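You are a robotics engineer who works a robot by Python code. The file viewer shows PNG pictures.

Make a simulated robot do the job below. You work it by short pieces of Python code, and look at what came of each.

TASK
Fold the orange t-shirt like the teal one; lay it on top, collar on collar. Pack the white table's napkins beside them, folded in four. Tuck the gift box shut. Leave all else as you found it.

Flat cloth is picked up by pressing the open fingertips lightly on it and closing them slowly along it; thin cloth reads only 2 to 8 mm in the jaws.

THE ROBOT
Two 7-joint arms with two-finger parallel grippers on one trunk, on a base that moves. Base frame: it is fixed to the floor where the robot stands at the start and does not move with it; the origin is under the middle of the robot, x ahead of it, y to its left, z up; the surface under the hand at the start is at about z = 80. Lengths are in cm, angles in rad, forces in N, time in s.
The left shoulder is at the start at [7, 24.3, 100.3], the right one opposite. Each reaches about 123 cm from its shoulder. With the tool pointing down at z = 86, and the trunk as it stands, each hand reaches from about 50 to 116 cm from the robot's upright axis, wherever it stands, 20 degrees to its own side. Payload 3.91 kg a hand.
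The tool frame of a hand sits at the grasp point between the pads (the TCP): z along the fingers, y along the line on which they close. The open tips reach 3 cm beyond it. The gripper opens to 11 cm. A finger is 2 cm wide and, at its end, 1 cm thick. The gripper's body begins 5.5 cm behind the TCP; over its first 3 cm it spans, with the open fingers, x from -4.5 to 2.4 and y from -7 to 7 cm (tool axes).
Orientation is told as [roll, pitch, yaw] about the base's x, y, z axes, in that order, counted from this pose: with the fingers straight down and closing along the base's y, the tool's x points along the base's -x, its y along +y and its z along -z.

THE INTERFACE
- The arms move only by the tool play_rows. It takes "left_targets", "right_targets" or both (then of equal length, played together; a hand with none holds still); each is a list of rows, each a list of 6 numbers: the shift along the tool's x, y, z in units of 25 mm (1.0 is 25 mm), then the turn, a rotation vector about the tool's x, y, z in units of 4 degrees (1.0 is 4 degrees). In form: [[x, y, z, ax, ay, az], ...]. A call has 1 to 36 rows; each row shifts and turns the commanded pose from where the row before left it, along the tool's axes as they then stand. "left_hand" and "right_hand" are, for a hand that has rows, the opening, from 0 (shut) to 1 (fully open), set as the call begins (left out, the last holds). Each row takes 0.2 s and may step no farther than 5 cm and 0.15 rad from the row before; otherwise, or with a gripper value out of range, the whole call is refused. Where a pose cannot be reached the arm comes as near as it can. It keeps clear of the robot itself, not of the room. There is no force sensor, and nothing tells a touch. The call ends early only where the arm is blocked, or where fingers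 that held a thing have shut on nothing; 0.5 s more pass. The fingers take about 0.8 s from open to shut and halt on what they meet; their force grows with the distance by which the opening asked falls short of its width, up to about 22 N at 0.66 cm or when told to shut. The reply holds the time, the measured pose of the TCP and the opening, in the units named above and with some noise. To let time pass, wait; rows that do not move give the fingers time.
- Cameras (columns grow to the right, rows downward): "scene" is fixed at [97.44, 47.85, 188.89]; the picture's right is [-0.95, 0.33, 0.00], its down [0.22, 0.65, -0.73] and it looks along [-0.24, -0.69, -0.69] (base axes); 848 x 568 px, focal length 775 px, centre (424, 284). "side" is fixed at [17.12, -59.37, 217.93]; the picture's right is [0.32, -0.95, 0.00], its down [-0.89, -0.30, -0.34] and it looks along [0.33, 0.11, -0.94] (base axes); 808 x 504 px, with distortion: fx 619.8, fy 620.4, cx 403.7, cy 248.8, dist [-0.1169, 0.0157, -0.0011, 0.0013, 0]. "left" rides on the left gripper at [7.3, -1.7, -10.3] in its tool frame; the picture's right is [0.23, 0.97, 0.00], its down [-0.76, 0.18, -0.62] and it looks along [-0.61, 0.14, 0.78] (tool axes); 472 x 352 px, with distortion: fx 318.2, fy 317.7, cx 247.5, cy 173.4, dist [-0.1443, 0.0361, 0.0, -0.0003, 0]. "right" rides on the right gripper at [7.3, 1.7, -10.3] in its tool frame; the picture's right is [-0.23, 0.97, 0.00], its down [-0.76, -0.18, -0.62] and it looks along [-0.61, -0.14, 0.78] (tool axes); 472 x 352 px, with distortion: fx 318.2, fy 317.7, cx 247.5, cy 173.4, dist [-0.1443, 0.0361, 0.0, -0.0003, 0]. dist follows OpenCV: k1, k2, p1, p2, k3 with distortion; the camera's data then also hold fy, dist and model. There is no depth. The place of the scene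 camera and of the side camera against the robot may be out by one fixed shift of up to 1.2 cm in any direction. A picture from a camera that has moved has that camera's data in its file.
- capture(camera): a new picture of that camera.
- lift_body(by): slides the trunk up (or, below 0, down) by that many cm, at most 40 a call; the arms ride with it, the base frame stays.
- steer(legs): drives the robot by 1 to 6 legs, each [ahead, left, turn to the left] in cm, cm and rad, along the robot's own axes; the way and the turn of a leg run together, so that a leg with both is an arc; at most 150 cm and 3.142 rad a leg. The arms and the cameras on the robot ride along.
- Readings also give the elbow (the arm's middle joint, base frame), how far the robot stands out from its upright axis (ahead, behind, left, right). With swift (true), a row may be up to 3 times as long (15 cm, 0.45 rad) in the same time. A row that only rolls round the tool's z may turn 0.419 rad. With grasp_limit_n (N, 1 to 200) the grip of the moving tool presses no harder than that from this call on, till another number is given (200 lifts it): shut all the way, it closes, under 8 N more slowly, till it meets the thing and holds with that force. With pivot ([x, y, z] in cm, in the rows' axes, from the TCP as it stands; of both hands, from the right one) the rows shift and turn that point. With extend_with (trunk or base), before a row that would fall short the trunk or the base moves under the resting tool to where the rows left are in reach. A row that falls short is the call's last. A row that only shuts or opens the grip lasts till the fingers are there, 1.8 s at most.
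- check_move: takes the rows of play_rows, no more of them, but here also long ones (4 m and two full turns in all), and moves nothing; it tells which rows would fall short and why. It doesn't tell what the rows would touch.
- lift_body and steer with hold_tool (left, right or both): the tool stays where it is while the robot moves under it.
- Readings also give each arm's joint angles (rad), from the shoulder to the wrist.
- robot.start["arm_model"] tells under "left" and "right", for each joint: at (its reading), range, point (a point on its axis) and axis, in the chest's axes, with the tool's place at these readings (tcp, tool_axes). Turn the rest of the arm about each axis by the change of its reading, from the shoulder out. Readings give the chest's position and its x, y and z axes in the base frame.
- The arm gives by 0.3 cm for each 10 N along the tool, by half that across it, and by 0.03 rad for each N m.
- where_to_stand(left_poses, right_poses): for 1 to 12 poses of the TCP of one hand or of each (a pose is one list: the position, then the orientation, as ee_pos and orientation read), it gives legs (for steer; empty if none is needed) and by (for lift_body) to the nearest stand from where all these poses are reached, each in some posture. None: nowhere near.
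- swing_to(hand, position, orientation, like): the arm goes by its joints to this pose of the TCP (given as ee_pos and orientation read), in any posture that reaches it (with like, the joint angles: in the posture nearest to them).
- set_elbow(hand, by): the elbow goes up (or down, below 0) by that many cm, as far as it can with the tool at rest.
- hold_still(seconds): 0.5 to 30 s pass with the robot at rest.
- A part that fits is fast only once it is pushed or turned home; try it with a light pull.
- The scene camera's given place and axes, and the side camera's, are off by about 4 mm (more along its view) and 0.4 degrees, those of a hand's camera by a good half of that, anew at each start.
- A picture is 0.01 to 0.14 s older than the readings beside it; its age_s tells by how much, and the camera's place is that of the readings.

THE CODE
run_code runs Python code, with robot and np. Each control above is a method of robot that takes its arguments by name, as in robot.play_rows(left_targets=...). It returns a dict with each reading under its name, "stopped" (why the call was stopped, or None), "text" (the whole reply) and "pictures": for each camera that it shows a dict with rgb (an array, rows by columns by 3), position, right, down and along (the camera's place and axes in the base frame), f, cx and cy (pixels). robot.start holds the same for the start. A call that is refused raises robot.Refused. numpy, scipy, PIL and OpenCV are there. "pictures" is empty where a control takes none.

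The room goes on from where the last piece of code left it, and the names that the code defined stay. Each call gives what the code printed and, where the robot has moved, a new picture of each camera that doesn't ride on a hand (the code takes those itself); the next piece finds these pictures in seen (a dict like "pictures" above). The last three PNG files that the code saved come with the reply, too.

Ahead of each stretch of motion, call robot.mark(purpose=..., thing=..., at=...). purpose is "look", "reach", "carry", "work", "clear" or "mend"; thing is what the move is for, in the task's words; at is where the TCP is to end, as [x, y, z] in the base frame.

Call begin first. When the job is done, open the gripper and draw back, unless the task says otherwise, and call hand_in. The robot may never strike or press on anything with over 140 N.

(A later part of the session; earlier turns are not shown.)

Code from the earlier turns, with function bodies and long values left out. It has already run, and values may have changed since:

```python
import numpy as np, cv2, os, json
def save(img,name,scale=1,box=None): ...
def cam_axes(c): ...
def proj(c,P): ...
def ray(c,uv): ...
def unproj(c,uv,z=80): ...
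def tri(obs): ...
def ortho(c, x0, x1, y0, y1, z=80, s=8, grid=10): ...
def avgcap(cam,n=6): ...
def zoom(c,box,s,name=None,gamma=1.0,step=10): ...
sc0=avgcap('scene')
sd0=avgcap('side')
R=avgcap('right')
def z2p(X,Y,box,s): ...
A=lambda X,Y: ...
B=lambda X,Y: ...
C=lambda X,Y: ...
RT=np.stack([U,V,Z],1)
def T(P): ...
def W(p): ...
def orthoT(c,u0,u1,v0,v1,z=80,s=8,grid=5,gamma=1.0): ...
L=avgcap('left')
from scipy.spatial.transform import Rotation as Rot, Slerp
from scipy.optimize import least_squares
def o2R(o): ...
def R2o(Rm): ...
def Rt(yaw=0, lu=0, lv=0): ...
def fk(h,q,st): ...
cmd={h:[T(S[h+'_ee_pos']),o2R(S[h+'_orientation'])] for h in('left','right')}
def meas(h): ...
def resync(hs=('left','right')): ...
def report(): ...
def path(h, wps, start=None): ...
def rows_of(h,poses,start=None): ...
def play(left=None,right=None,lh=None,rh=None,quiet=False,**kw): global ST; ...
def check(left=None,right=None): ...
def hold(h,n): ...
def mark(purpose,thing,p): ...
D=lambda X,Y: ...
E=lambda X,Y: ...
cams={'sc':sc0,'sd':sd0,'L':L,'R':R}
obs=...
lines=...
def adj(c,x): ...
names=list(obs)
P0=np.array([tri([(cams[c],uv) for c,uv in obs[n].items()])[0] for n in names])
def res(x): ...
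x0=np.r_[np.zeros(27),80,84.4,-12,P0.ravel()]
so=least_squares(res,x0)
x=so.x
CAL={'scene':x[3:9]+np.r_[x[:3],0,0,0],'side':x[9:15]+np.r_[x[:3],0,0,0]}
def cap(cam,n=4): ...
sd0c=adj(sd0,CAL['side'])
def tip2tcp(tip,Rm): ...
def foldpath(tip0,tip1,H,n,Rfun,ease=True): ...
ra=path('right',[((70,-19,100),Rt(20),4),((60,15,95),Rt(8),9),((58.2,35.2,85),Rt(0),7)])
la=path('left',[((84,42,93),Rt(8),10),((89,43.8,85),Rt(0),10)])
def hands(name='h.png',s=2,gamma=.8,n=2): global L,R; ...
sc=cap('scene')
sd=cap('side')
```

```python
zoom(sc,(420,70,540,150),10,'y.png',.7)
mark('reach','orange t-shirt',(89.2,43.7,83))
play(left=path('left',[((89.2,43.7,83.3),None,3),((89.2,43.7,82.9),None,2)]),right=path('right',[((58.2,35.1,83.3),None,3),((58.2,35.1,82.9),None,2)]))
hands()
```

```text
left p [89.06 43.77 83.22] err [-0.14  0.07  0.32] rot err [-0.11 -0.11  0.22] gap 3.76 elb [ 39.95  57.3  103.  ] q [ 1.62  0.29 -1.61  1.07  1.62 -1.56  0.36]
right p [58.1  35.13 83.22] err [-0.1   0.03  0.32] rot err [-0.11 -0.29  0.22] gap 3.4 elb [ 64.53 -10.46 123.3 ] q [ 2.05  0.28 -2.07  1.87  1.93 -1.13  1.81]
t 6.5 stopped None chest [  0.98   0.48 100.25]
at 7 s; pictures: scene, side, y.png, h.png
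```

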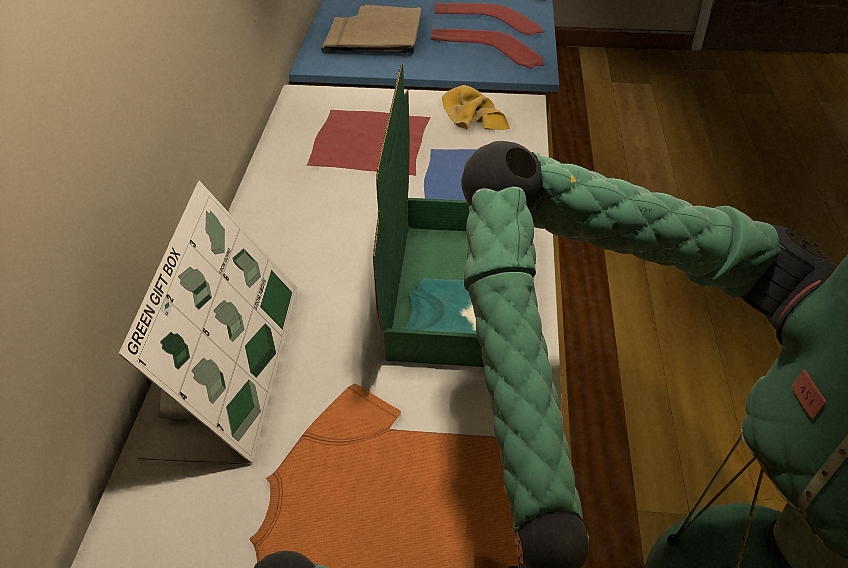

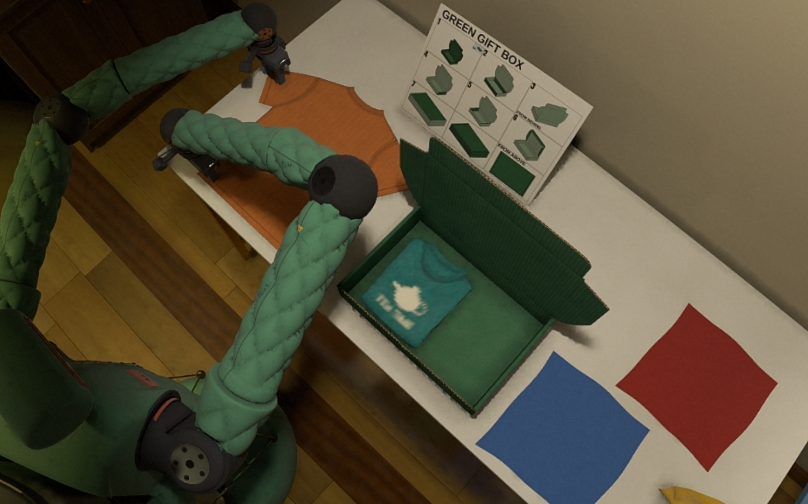

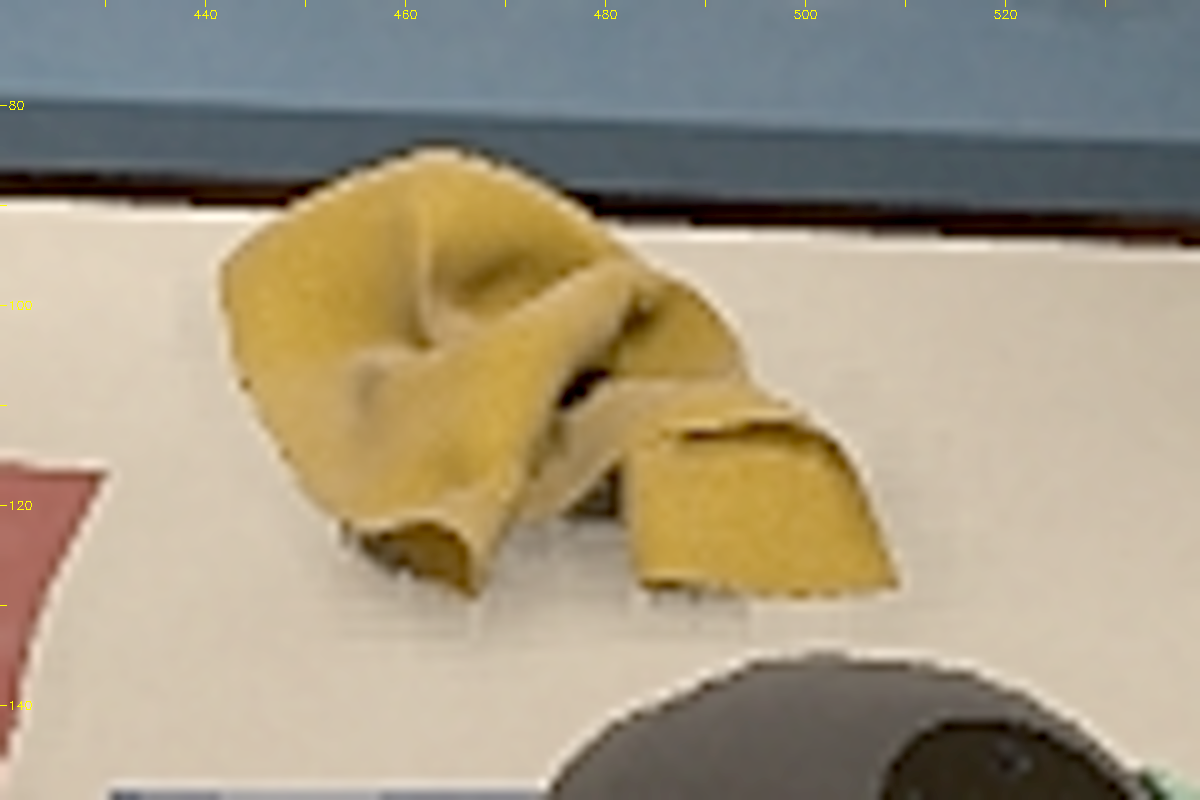

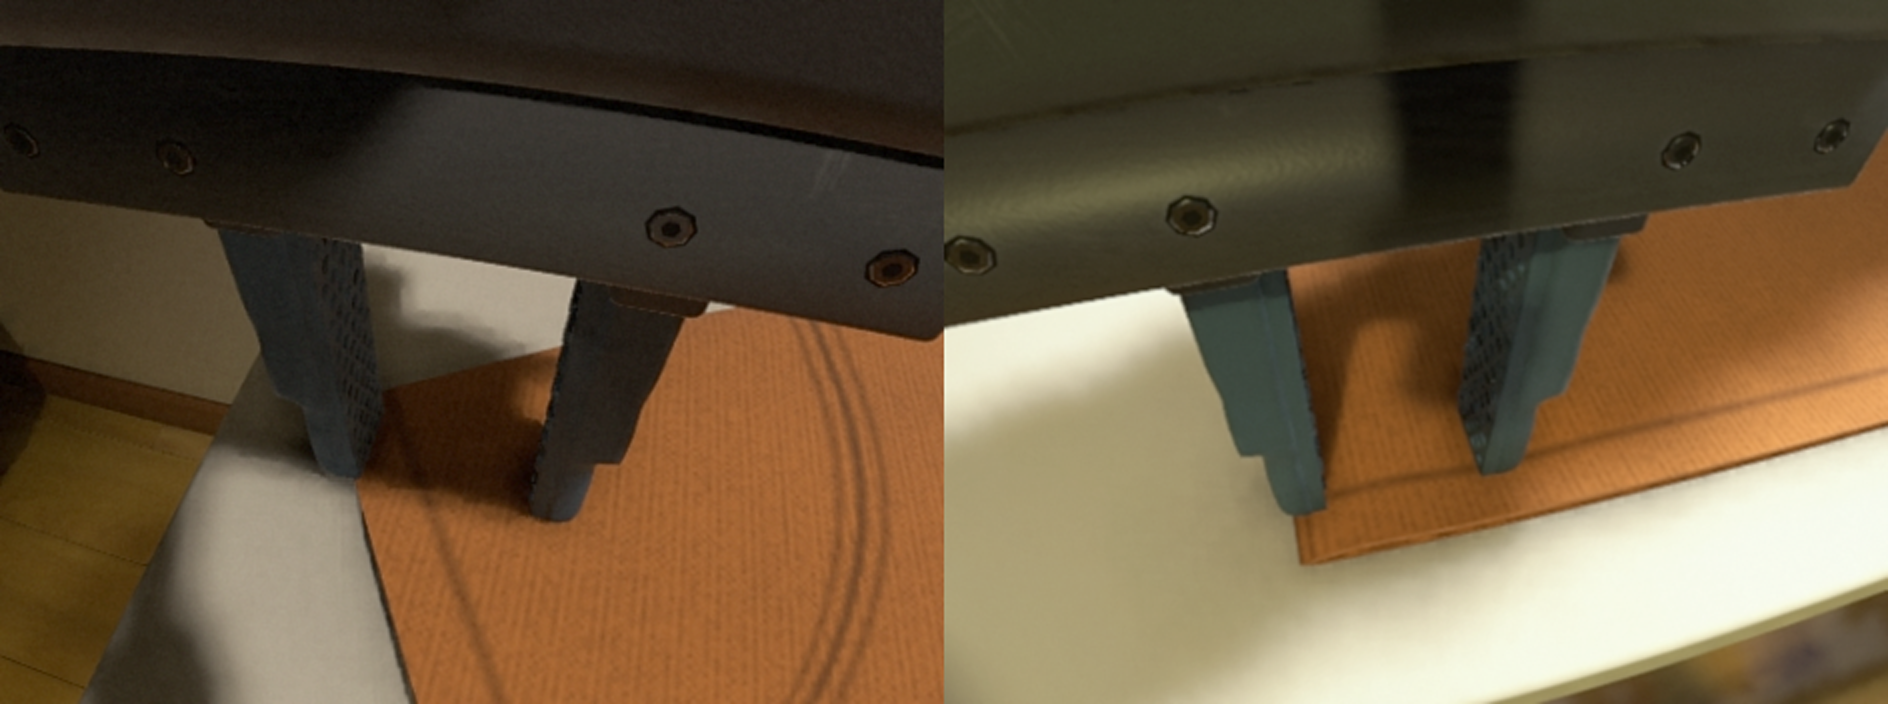

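```python
def lin(h,p,n,Rm=None):
    p0,Rp=cmd[h]; Rm=Rp if Rm is None else Rm
    RR=Slerp([0,1],Rot.from_matrix([Rp,Rm]))(np.arange(1,n+1)/n).as_matrix()
    return [(p0+(np.array(p,float)-p0)*(i+1)/n,RR[i]) for i in range(n)]
mark('reach','orange t-shirt',(89.2,42.4,83))
play(left=lin('left',(89.2,42.4,82.9),5)+[(np.array([89.2,42.4,82.9]),Rt(0))]*2,right=lin('right',(58.2,33.9,82.9),5),lh=0,rh=0,grasp_limit_n=7)
hands()
```

```text
left p [89.14 42.41 83.22] err [-0.06  0.01  0.32] rot err [ 0.23 -0.11  0.22] gap 1.29 elb [ 40.37  56.84 102.9 ] q [ 1.62  0.28 -1.61  1.07  1.61 -1.57  0.38]
right p [58.12 33.96 83.22] err [-0.08  0.06  0.32] rot err [-0.23 -0.23  0.22] gap 0.82 elb [ 64.66 -11.49 123.3 ] q [ 2.06  0.29 -2.07  1.89  1.93 -1.13  1.82]
t 8.5 stopped None chest [  0.95   0.45 100.23]
at 9 s; pictures: scene, side, h.png
```

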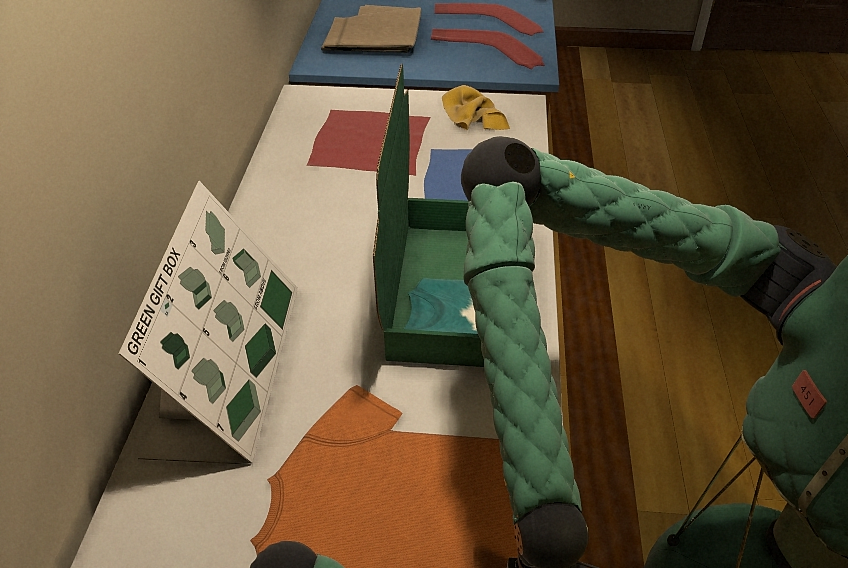

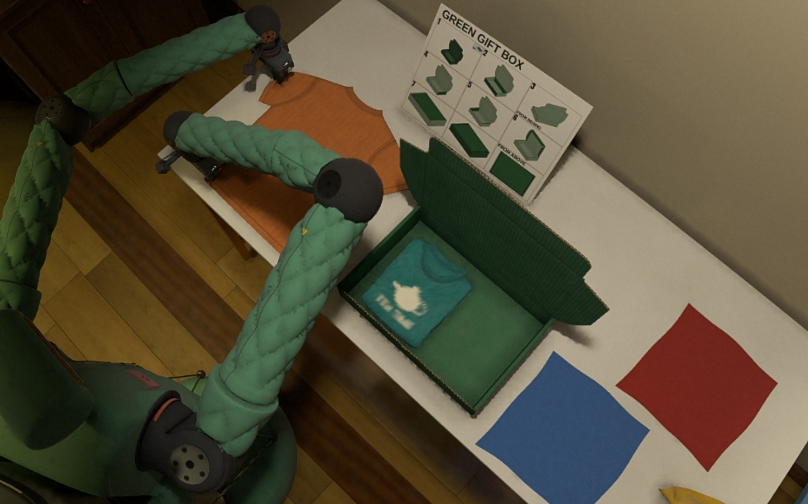

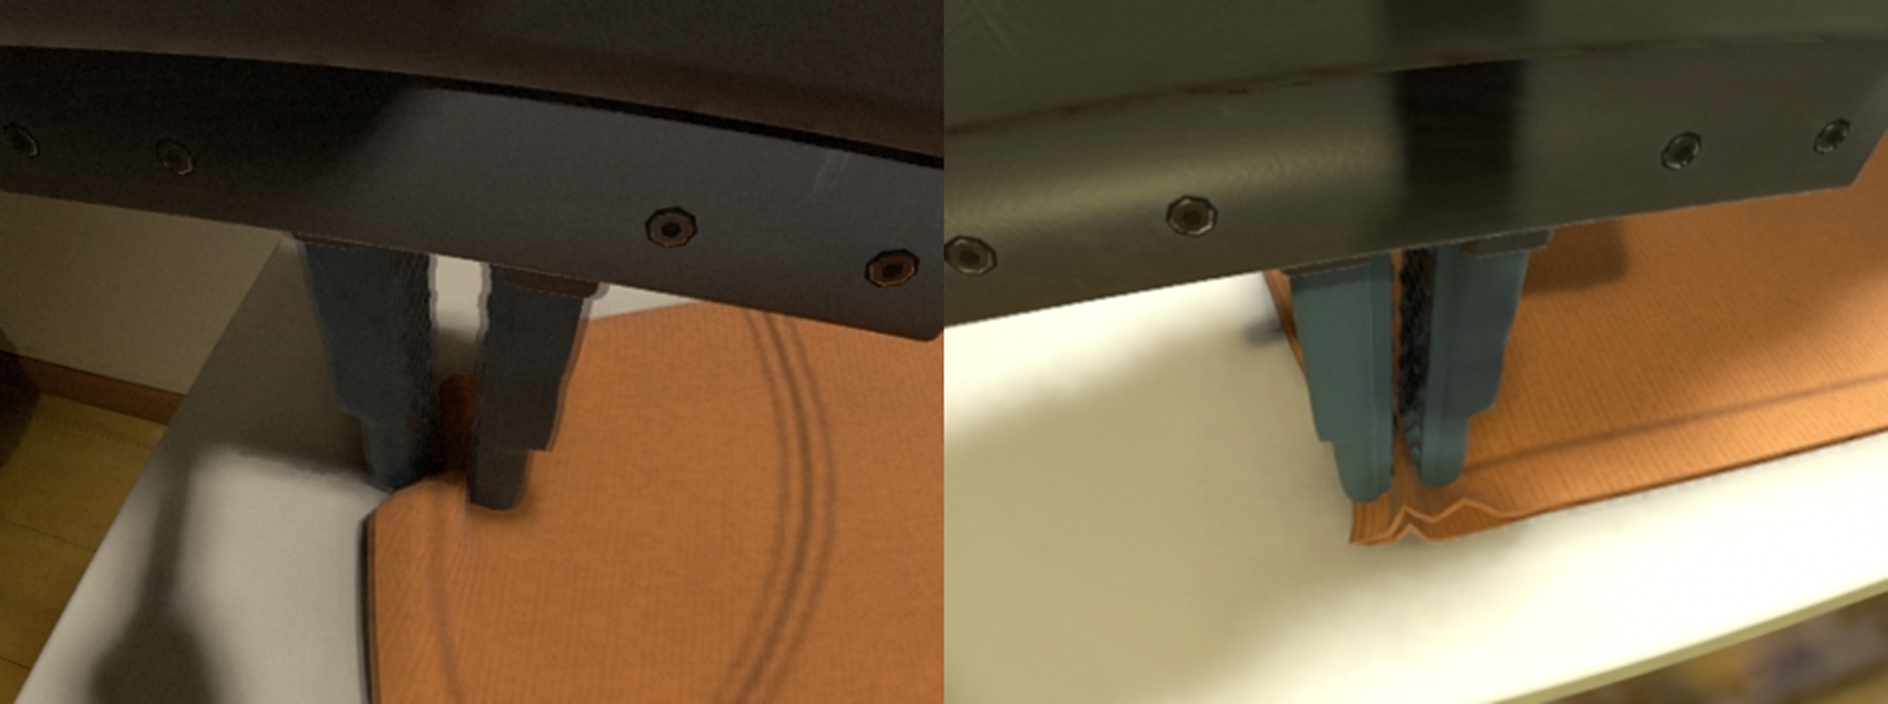

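```python
play(left=hold('left',4),right=hold('right',4),lh=0,rh=0,grasp_limit_n=20)
hands()
```

```text
left p [89.11 42.49 83.22] err [-0.09  0.09  0.32] rot err [-0.23 -0.12  0.22] gap 0.43 elb [ 40.24  56.89 102.8 ] q [ 1.62  0.28 -1.6   1.07  1.62 -1.57  0.38]
right p [58.11 33.95 83.22] err [-0.09  0.05  0.32] rot err [-0.29 -0.29  0.28] gap 0.4 elb [ 64.66 -11.49 123.4 ] q [ 2.06  0.29 -2.07  1.89  1.93 -1.13  1.82]
t 10.1 stopped None chest [  0.96   0.45 100.23]
at 10 s; pictures: scene, side, h.png
```

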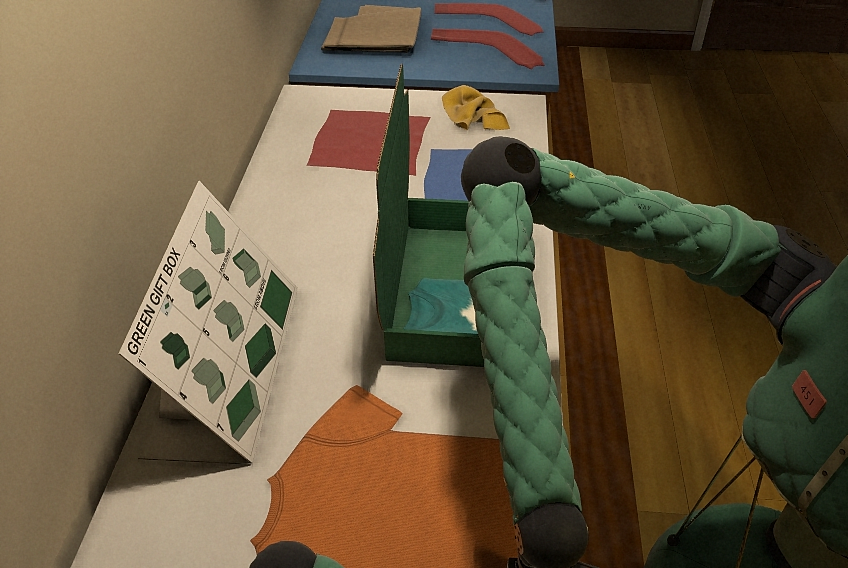

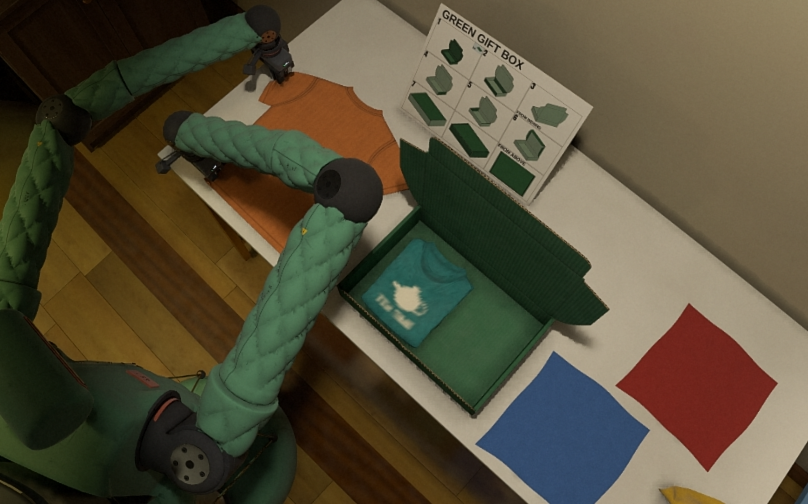

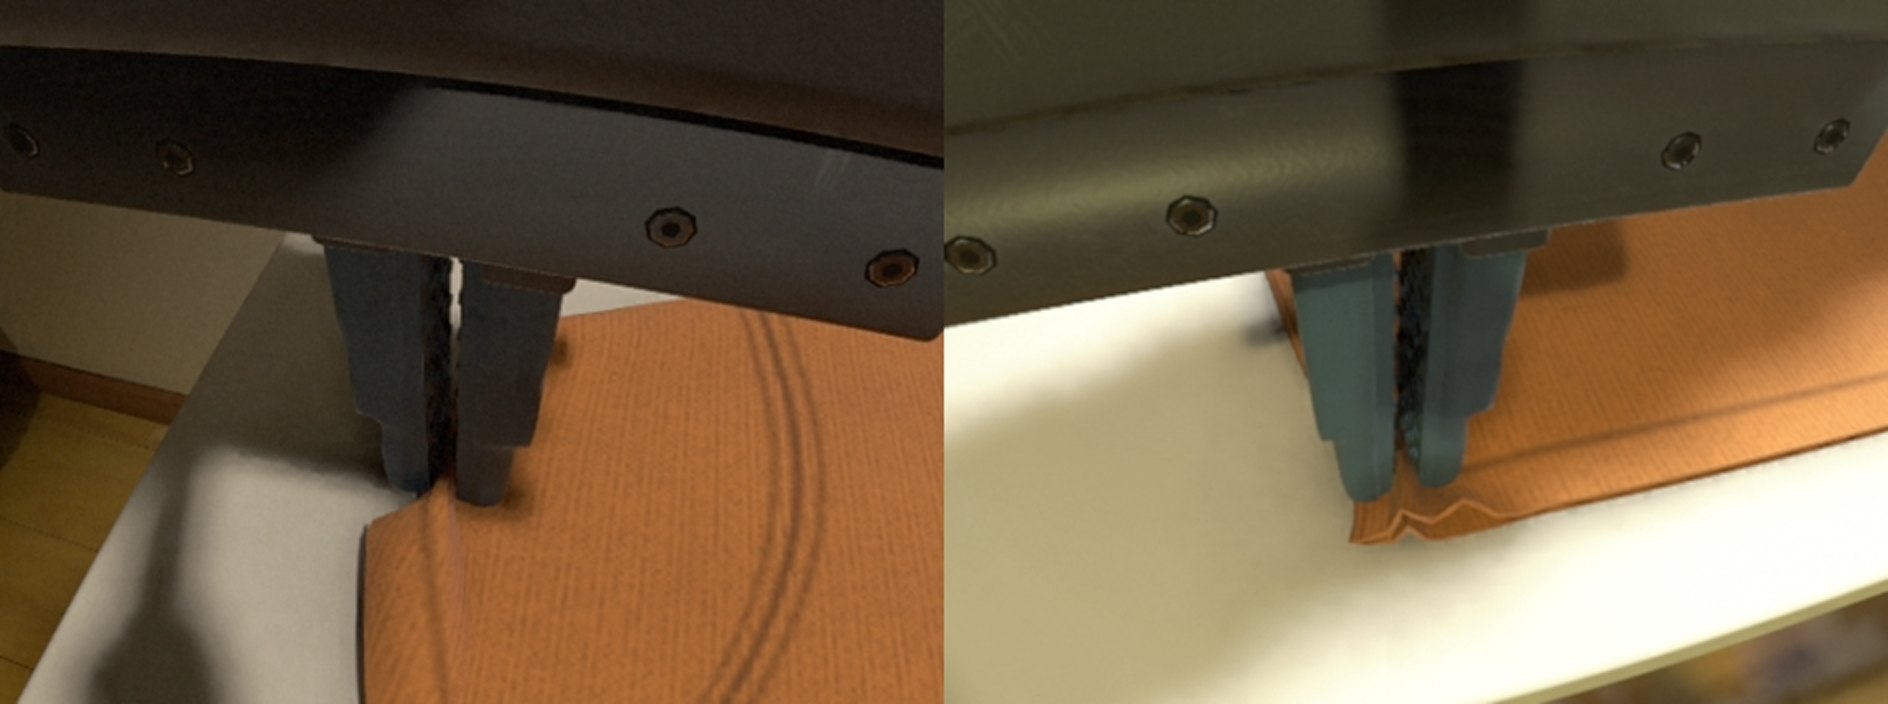

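```python
lf=foldpath((89.2,42.4,79.9),(89.2,18.4,82.2),8.5,16,lambda s:Rt(0,0,-45*s))
rf=foldpath((58.2,33.9,79.9),(58.2,26.7,81.8),2.6,16,lambda s:Rt(0,0,-45*s))
mark('work','orange t-shirt',lf[-1][0])
play(left=lf,right=rf)
hands()
def top(u0=50,u1=108,v0=-12,v1=52,z=80.5,s=13,name='a.png',gamma=.75):
    global sc,sd
    sc=cap('scene',2); sd=cap('side',3)
    save(np.hstack([orthoT(sd,u0,u1,v0,v1,z=z,s=s,gamma=gamma),orthoT(sc,u0,u1,v0,v1,z=z,s=s,gamma=gamma)]),name)
top()
```

```text
left p [89.16 16.16 84.44] err [-0.04 -0.11  0.12] rot err [-0.08  0.23  0.22] gap 0.4 elb [ 49.47  32.97 108.7 ] q [ 1.75 -0.2  -1.92  1.02  1.35 -1.88  0.71]
right p [58.19 24.51 84.06] err [-0.01 -0.07  0.14] rot err [-0.08 -0.29  0.11] gap 0.36 elb [ 66.05 -35.5  114.3 ] q [ 1.96  0.76 -2.05  2.27  1.24 -0.51  2.12]
t 14.4 stopped None chest [  1.12   0.06 100.29]
at 14 s; pictures: scene, side, h.png, a.png
```

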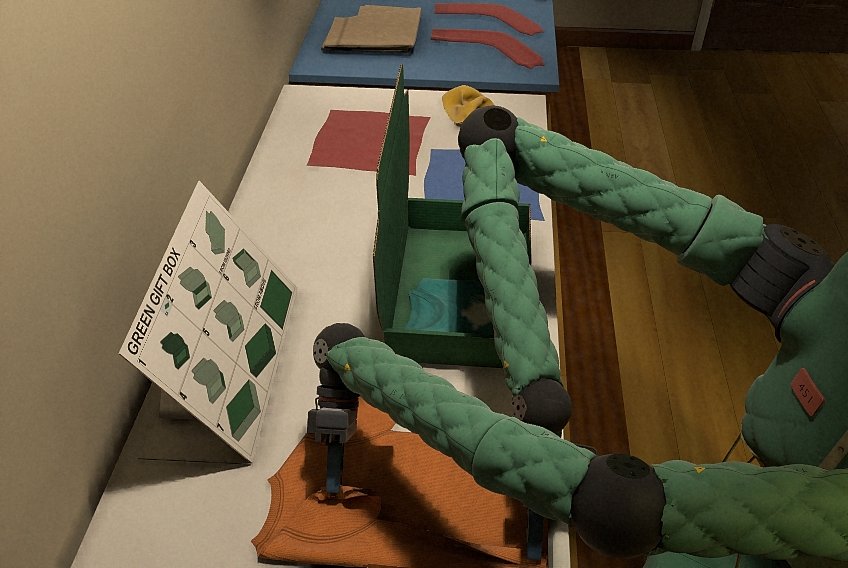

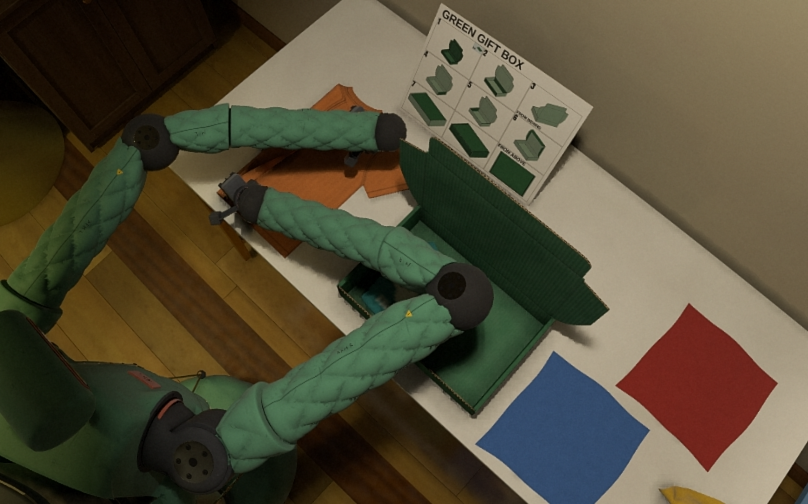

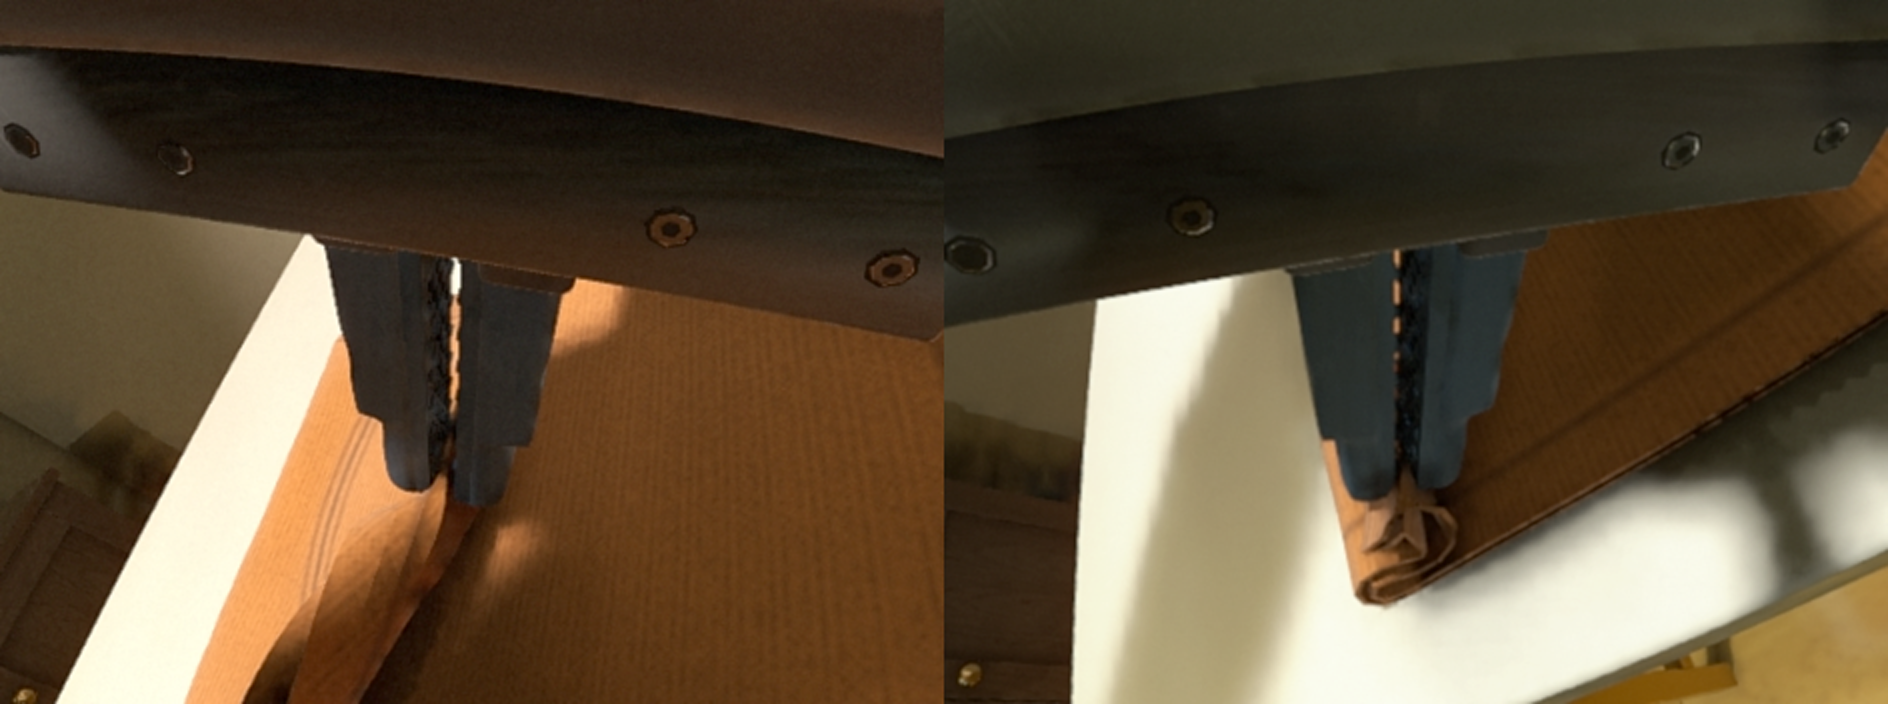

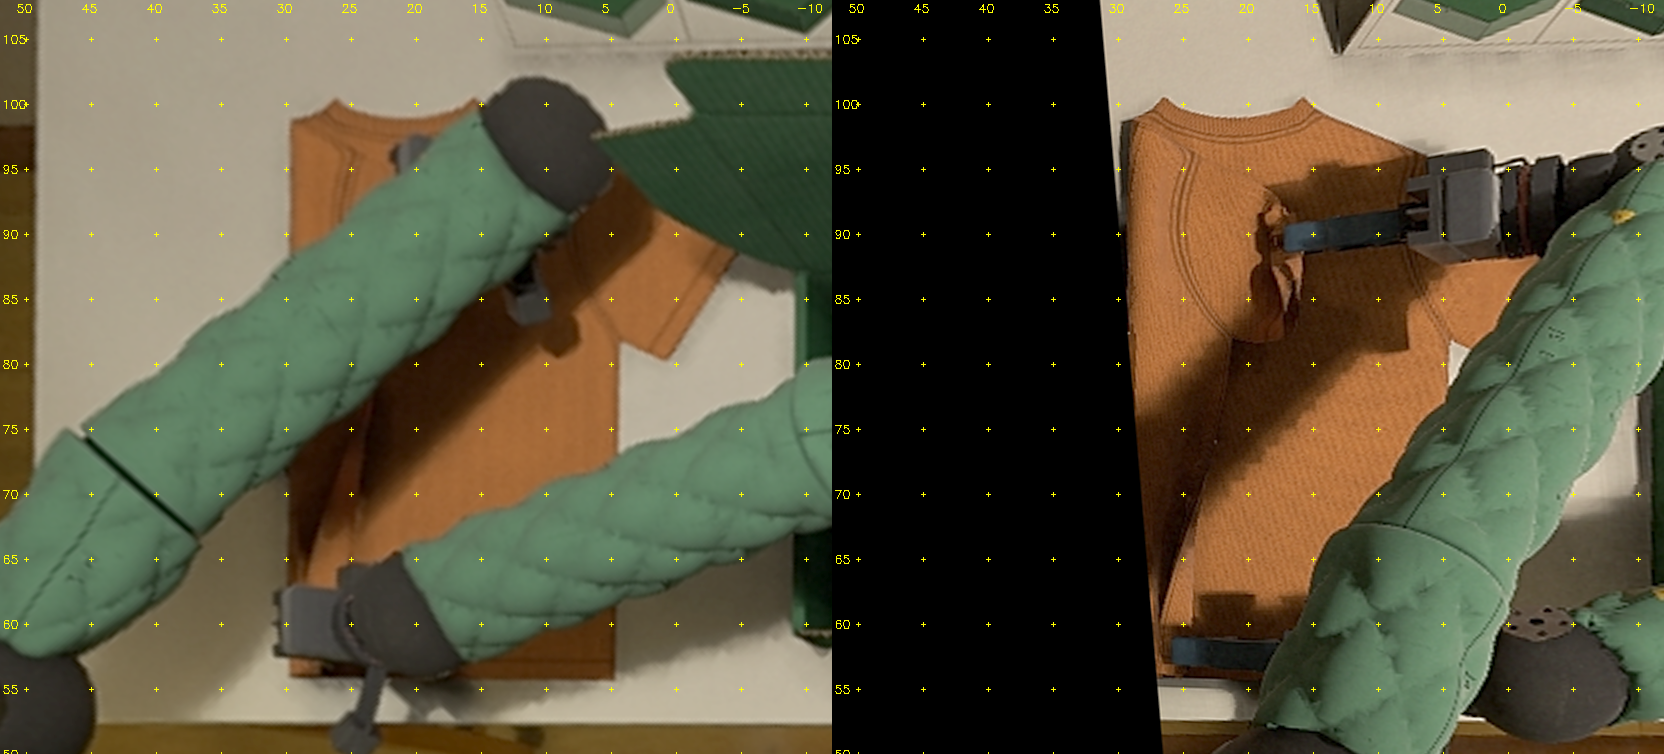

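```python
def onplane(c,uv,p0,n):
    d=ray(c,uv)@RT; o=T(c['position']); t=((np.array(p0)-o)@np.array(n))/(d@np.array(n)); return o+d*np.asarray(t)[...,None]
print(onplane(sd0c,np.array([B(323,76),B(322,185),B(345,255),B(375,315),B(400,345),B(432,130),B(440,78),B(455,68)]),(84.5,0,0),(1,0,0)))
print(onplane(sd0c,np.array([B(1157,757),B(1085,820),B(1020,818),B(975,810),B(935,795),B(1055,645),B(1052,625),B(1085,588),B(1070,560)]),(84.5,0,0),(1,0,0)))
def tp(tip,Rm,n): return (tip2tcp(tip,Rm),Rm,n)
la=path('left',[tp((89.2,18.2,82.2),Rt(0,0,-43),2),tp((89.2,15.5,81.7),Rt(0,0,-22),4),tp((89.2,11.5,81.7),Rt(0,0,-5),4),tp((89.2,8,86),Rt(-4,0,0),4)])
ra=path('right',[tp((58.2,26.5,81.9),Rt(0,0,-43),2),tp((58.2,24,81.4),Rt(0,0,-22),4),tp((58.2,19.5,81.2),Rt(0,0,-5),4),tp((58.2,15,85),Rt(0,0,0),4)])
mark('clear','orange t-shirt',la[-1][0])
play(left=la,right=ra,lh=2,rh=2,grasp_limit_n=200)
hands(); top()
```

```text
[[ 84.5   -5.96 111.34]
 [ 84.5   -5.81  99.67]
 [ 84.5   -7.49  93.52]
 [ 84.5   -9.83  88.99]
 [ 84.5  -11.78  87.76]
 [ 84.5  -12.95 114.5 ]
 [ 84.5  -13.18 119.63]
 [ 84.5  -13.98 121.44]]
[[ 84.5  -56.64 111.13]
 [ 84.5  -56.83  99.21]
 [ 84.5  -54.67  93.39]
 [ 84.5  -52.8   89.84]
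 [ 84.5  -50.75  87.52]
 [ 84.5  -49.98 113.59]
 [ 84.5  -49.3  115.08]
 [ 84.5  -49.29 120.22]
 [ 84.5  -48.07 121.43]]
left p [89.1   8.08 89.25] err [-0.1   0.08  0.25] rot err [ 0.   -0.    0.33] gap 2.01 elb [ 48.74  38.78 105.5 ] q [ 1.67 -0.09 -1.53  1.06  1.63 -1.63  0.68]
right p [58.04 14.96 88.11] err [-0.16 -0.04  0.11] rot err [ 0.17 -0.29  0.17] gap 1.98 elb [ 61.99 -31.29 126.9 ] q [ 2.24  0.63 -2.16  2.21  1.91 -1.15  1.76]
t 18.5 stopped None chest [  1.09   0.14 100.22]
at 19 s; pictures: scene, side, h.png, a.png
```

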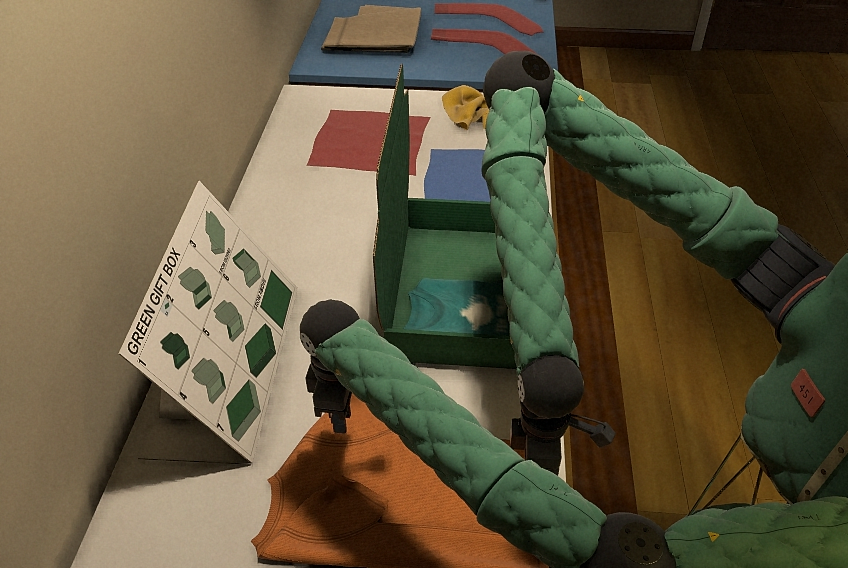

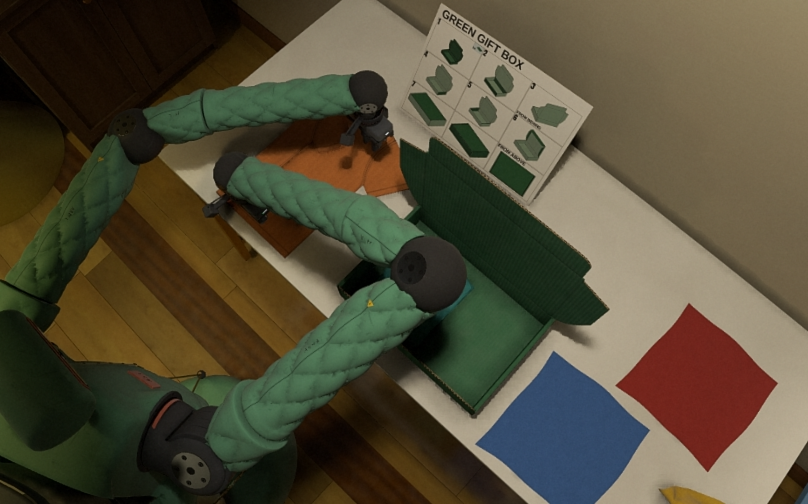

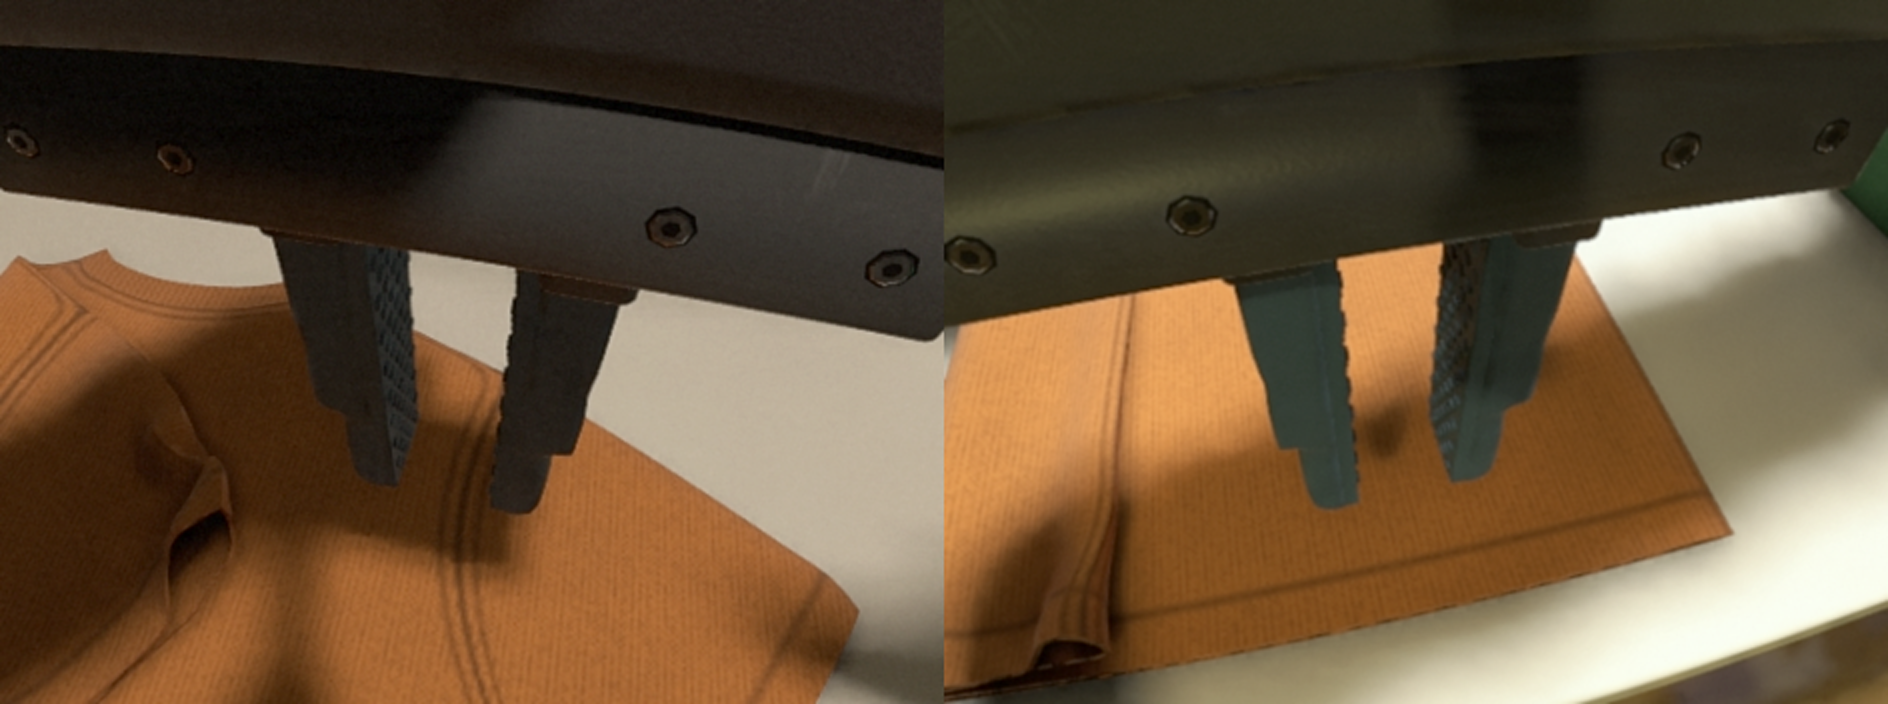

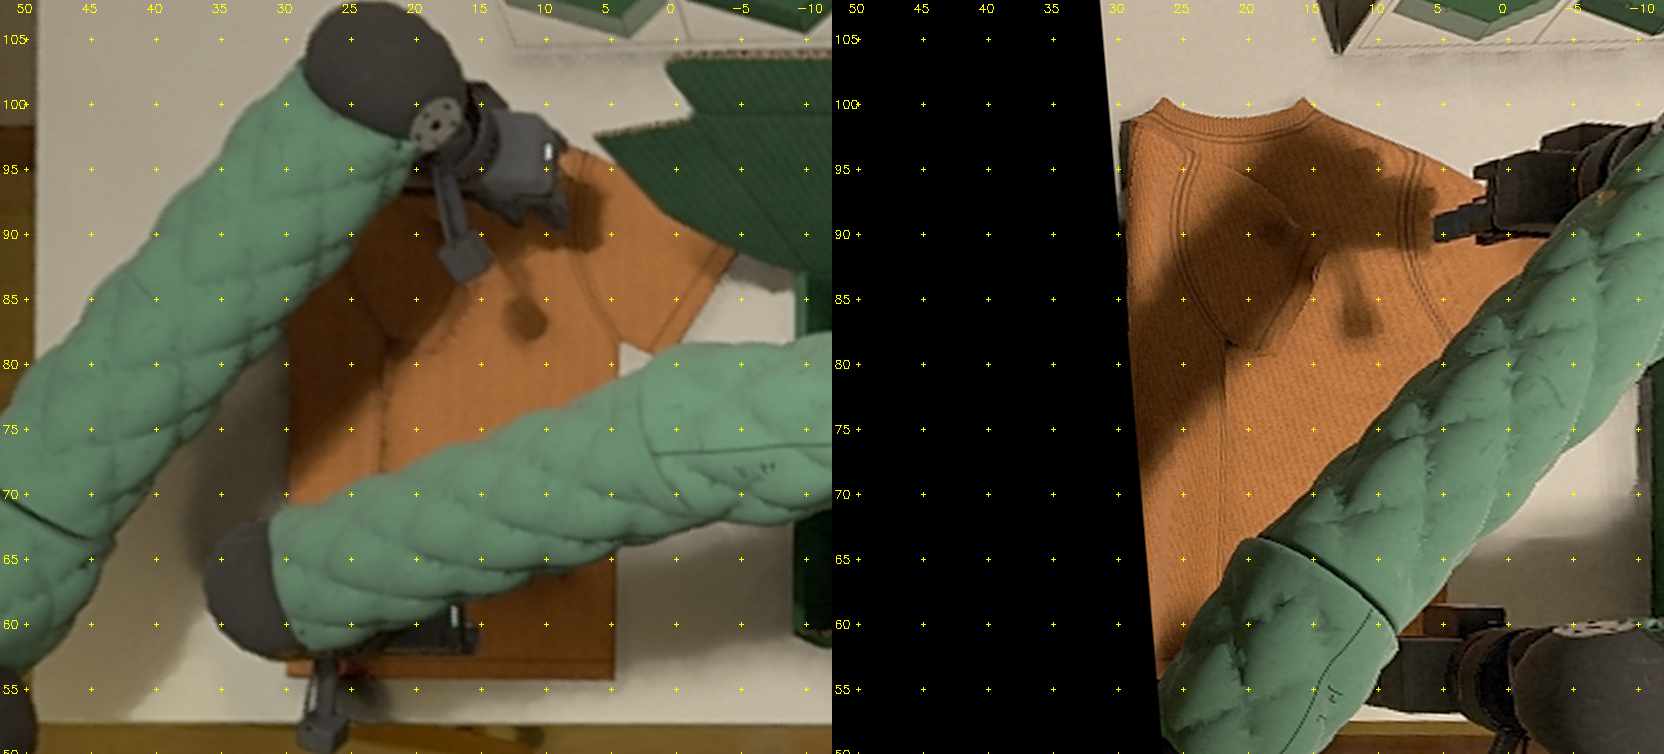

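```python
save(np.hstack([orthoT(L,80,104,-10,30,z=80.4,s=22,grid=2,gamma=.8),orthoT(R,50,74,-2,30,z=80.3,s=22,grid=2,gamma=.8)]),'b.png')
def hp(X,Y,s=2):  # pixel in flipped side-by-side picture -> (cam, uv)
    c=L if X<472*s else R; X=X%(472*s)
    return c,(471-(X/s-.5),351-(Y/s-.5))
def hu(X,Y,z,s=2):
    c,uv=hp(X,Y,s); return T(unproj(c,uv,z))
print(hu(859,610,80.5),hu(1732,534,80.2),hu(106,249,80.2),hu(18,257,80.6))
```

```text
[88.85 -4.81 80.5 ] [55.64  4.61 80.2 ] [100.74  26.45  80.2 ] [99.25 30.34 80.6 ]
at 19 s; pictures: b.png
```

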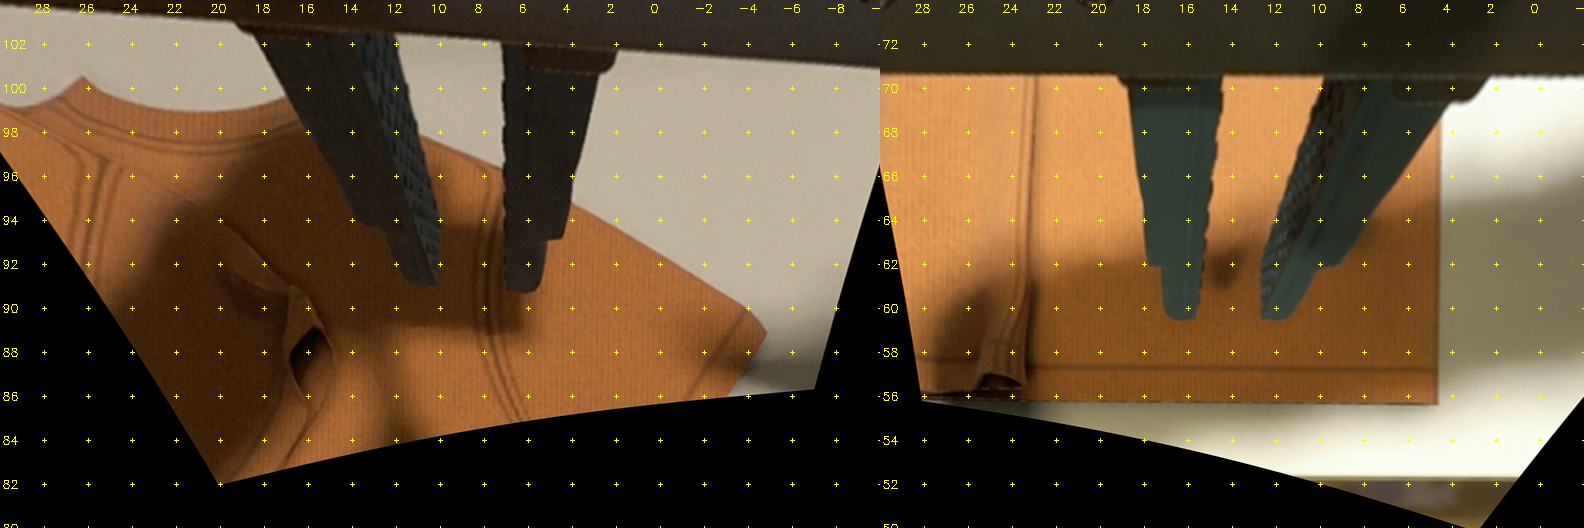

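```python
la=path('left',[((88.8,-0.5,86),Rt(-8),5),((88.8,-2.3,83.6),Rt(-10),3),((88.8,-2.3,82.9),None,2)])
ra=path('right',[((57.9,8,85.5),Rt(0),5),((57.9,6.8,83.6),Rt(0),3),((57.9,6.8,82.9),None,2)])
lf=foldpath((89,-1.0,79.9),(89,24.7,82.2),9,16,lambda s:Rt(-10+15*s,0,45*s))
rf=foldpath((57.9,8.1,79.9),(57.9,16.0,81.8),2.6,16,lambda s:Rt(0,0,40*s))
txt=check(left=la+lf,right=ra+rf); print(txt)
if txt.startswith('every'):
    mark('reach','orange t-shirt',(88.8,-2.3,83))
    play(left=la,right=ra,lh=3.3,rh=3.2)
    play(left=lin('left',(89.05,-0.95,82.9),10)+[(np.array([89.05,-0.95,82.9]),Rt(-10))]*2,right=lin('right',(57.9,8.1,82.9),10),lh=0,rh=0,grasp_limit_n=7)
    hands()
```

```text
every row is in reach
left p [88.66 -2.33 83.24] err [-0.14 -0.03  0.34] rot err [-0.02 -0.11  0.08] gap 3.3 elb [ 50.37  31.18 102.3 ] q [ 1.61 -0.24 -1.57  0.99  1.6  -1.58  0.63]
right p [57.82  6.73 83.22] err [-0.08 -0.07  0.32] rot err [ 0.11 -0.17  0.17] gap 3.17 elb [ 62.01 -39.71 120.9 ] q [ 2.18  0.81 -2.2   2.33  1.76 -1.19  1.76]
t 21.0 stopped None chest [  1.03  -0.02 100.14]
left p [88.88 -0.9  83.24] err [-0.17  0.05  0.34] rot err [-0.11  0.02 -0.09] gap 0.49 elb [ 50.28  32.13 102.2 ] q [ 1.61 -0.22 -1.57  0.99  1.59 -1.58  0.62]
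right p [57.84  7.99 83.22] err [-0.06 -0.11  0.32] rot err [ 0.11 -0.17  0.17] gap 0.36 elb [ 62.53 -38.17 121.5 ] q [ 2.17  0.78 -2.2   2.31  1.76 -1.18  1.77]
t 23.8 stopped None chest [  1.    -0.01 100.3 ]
at 24 s; pictures: scene, side, h.png
```

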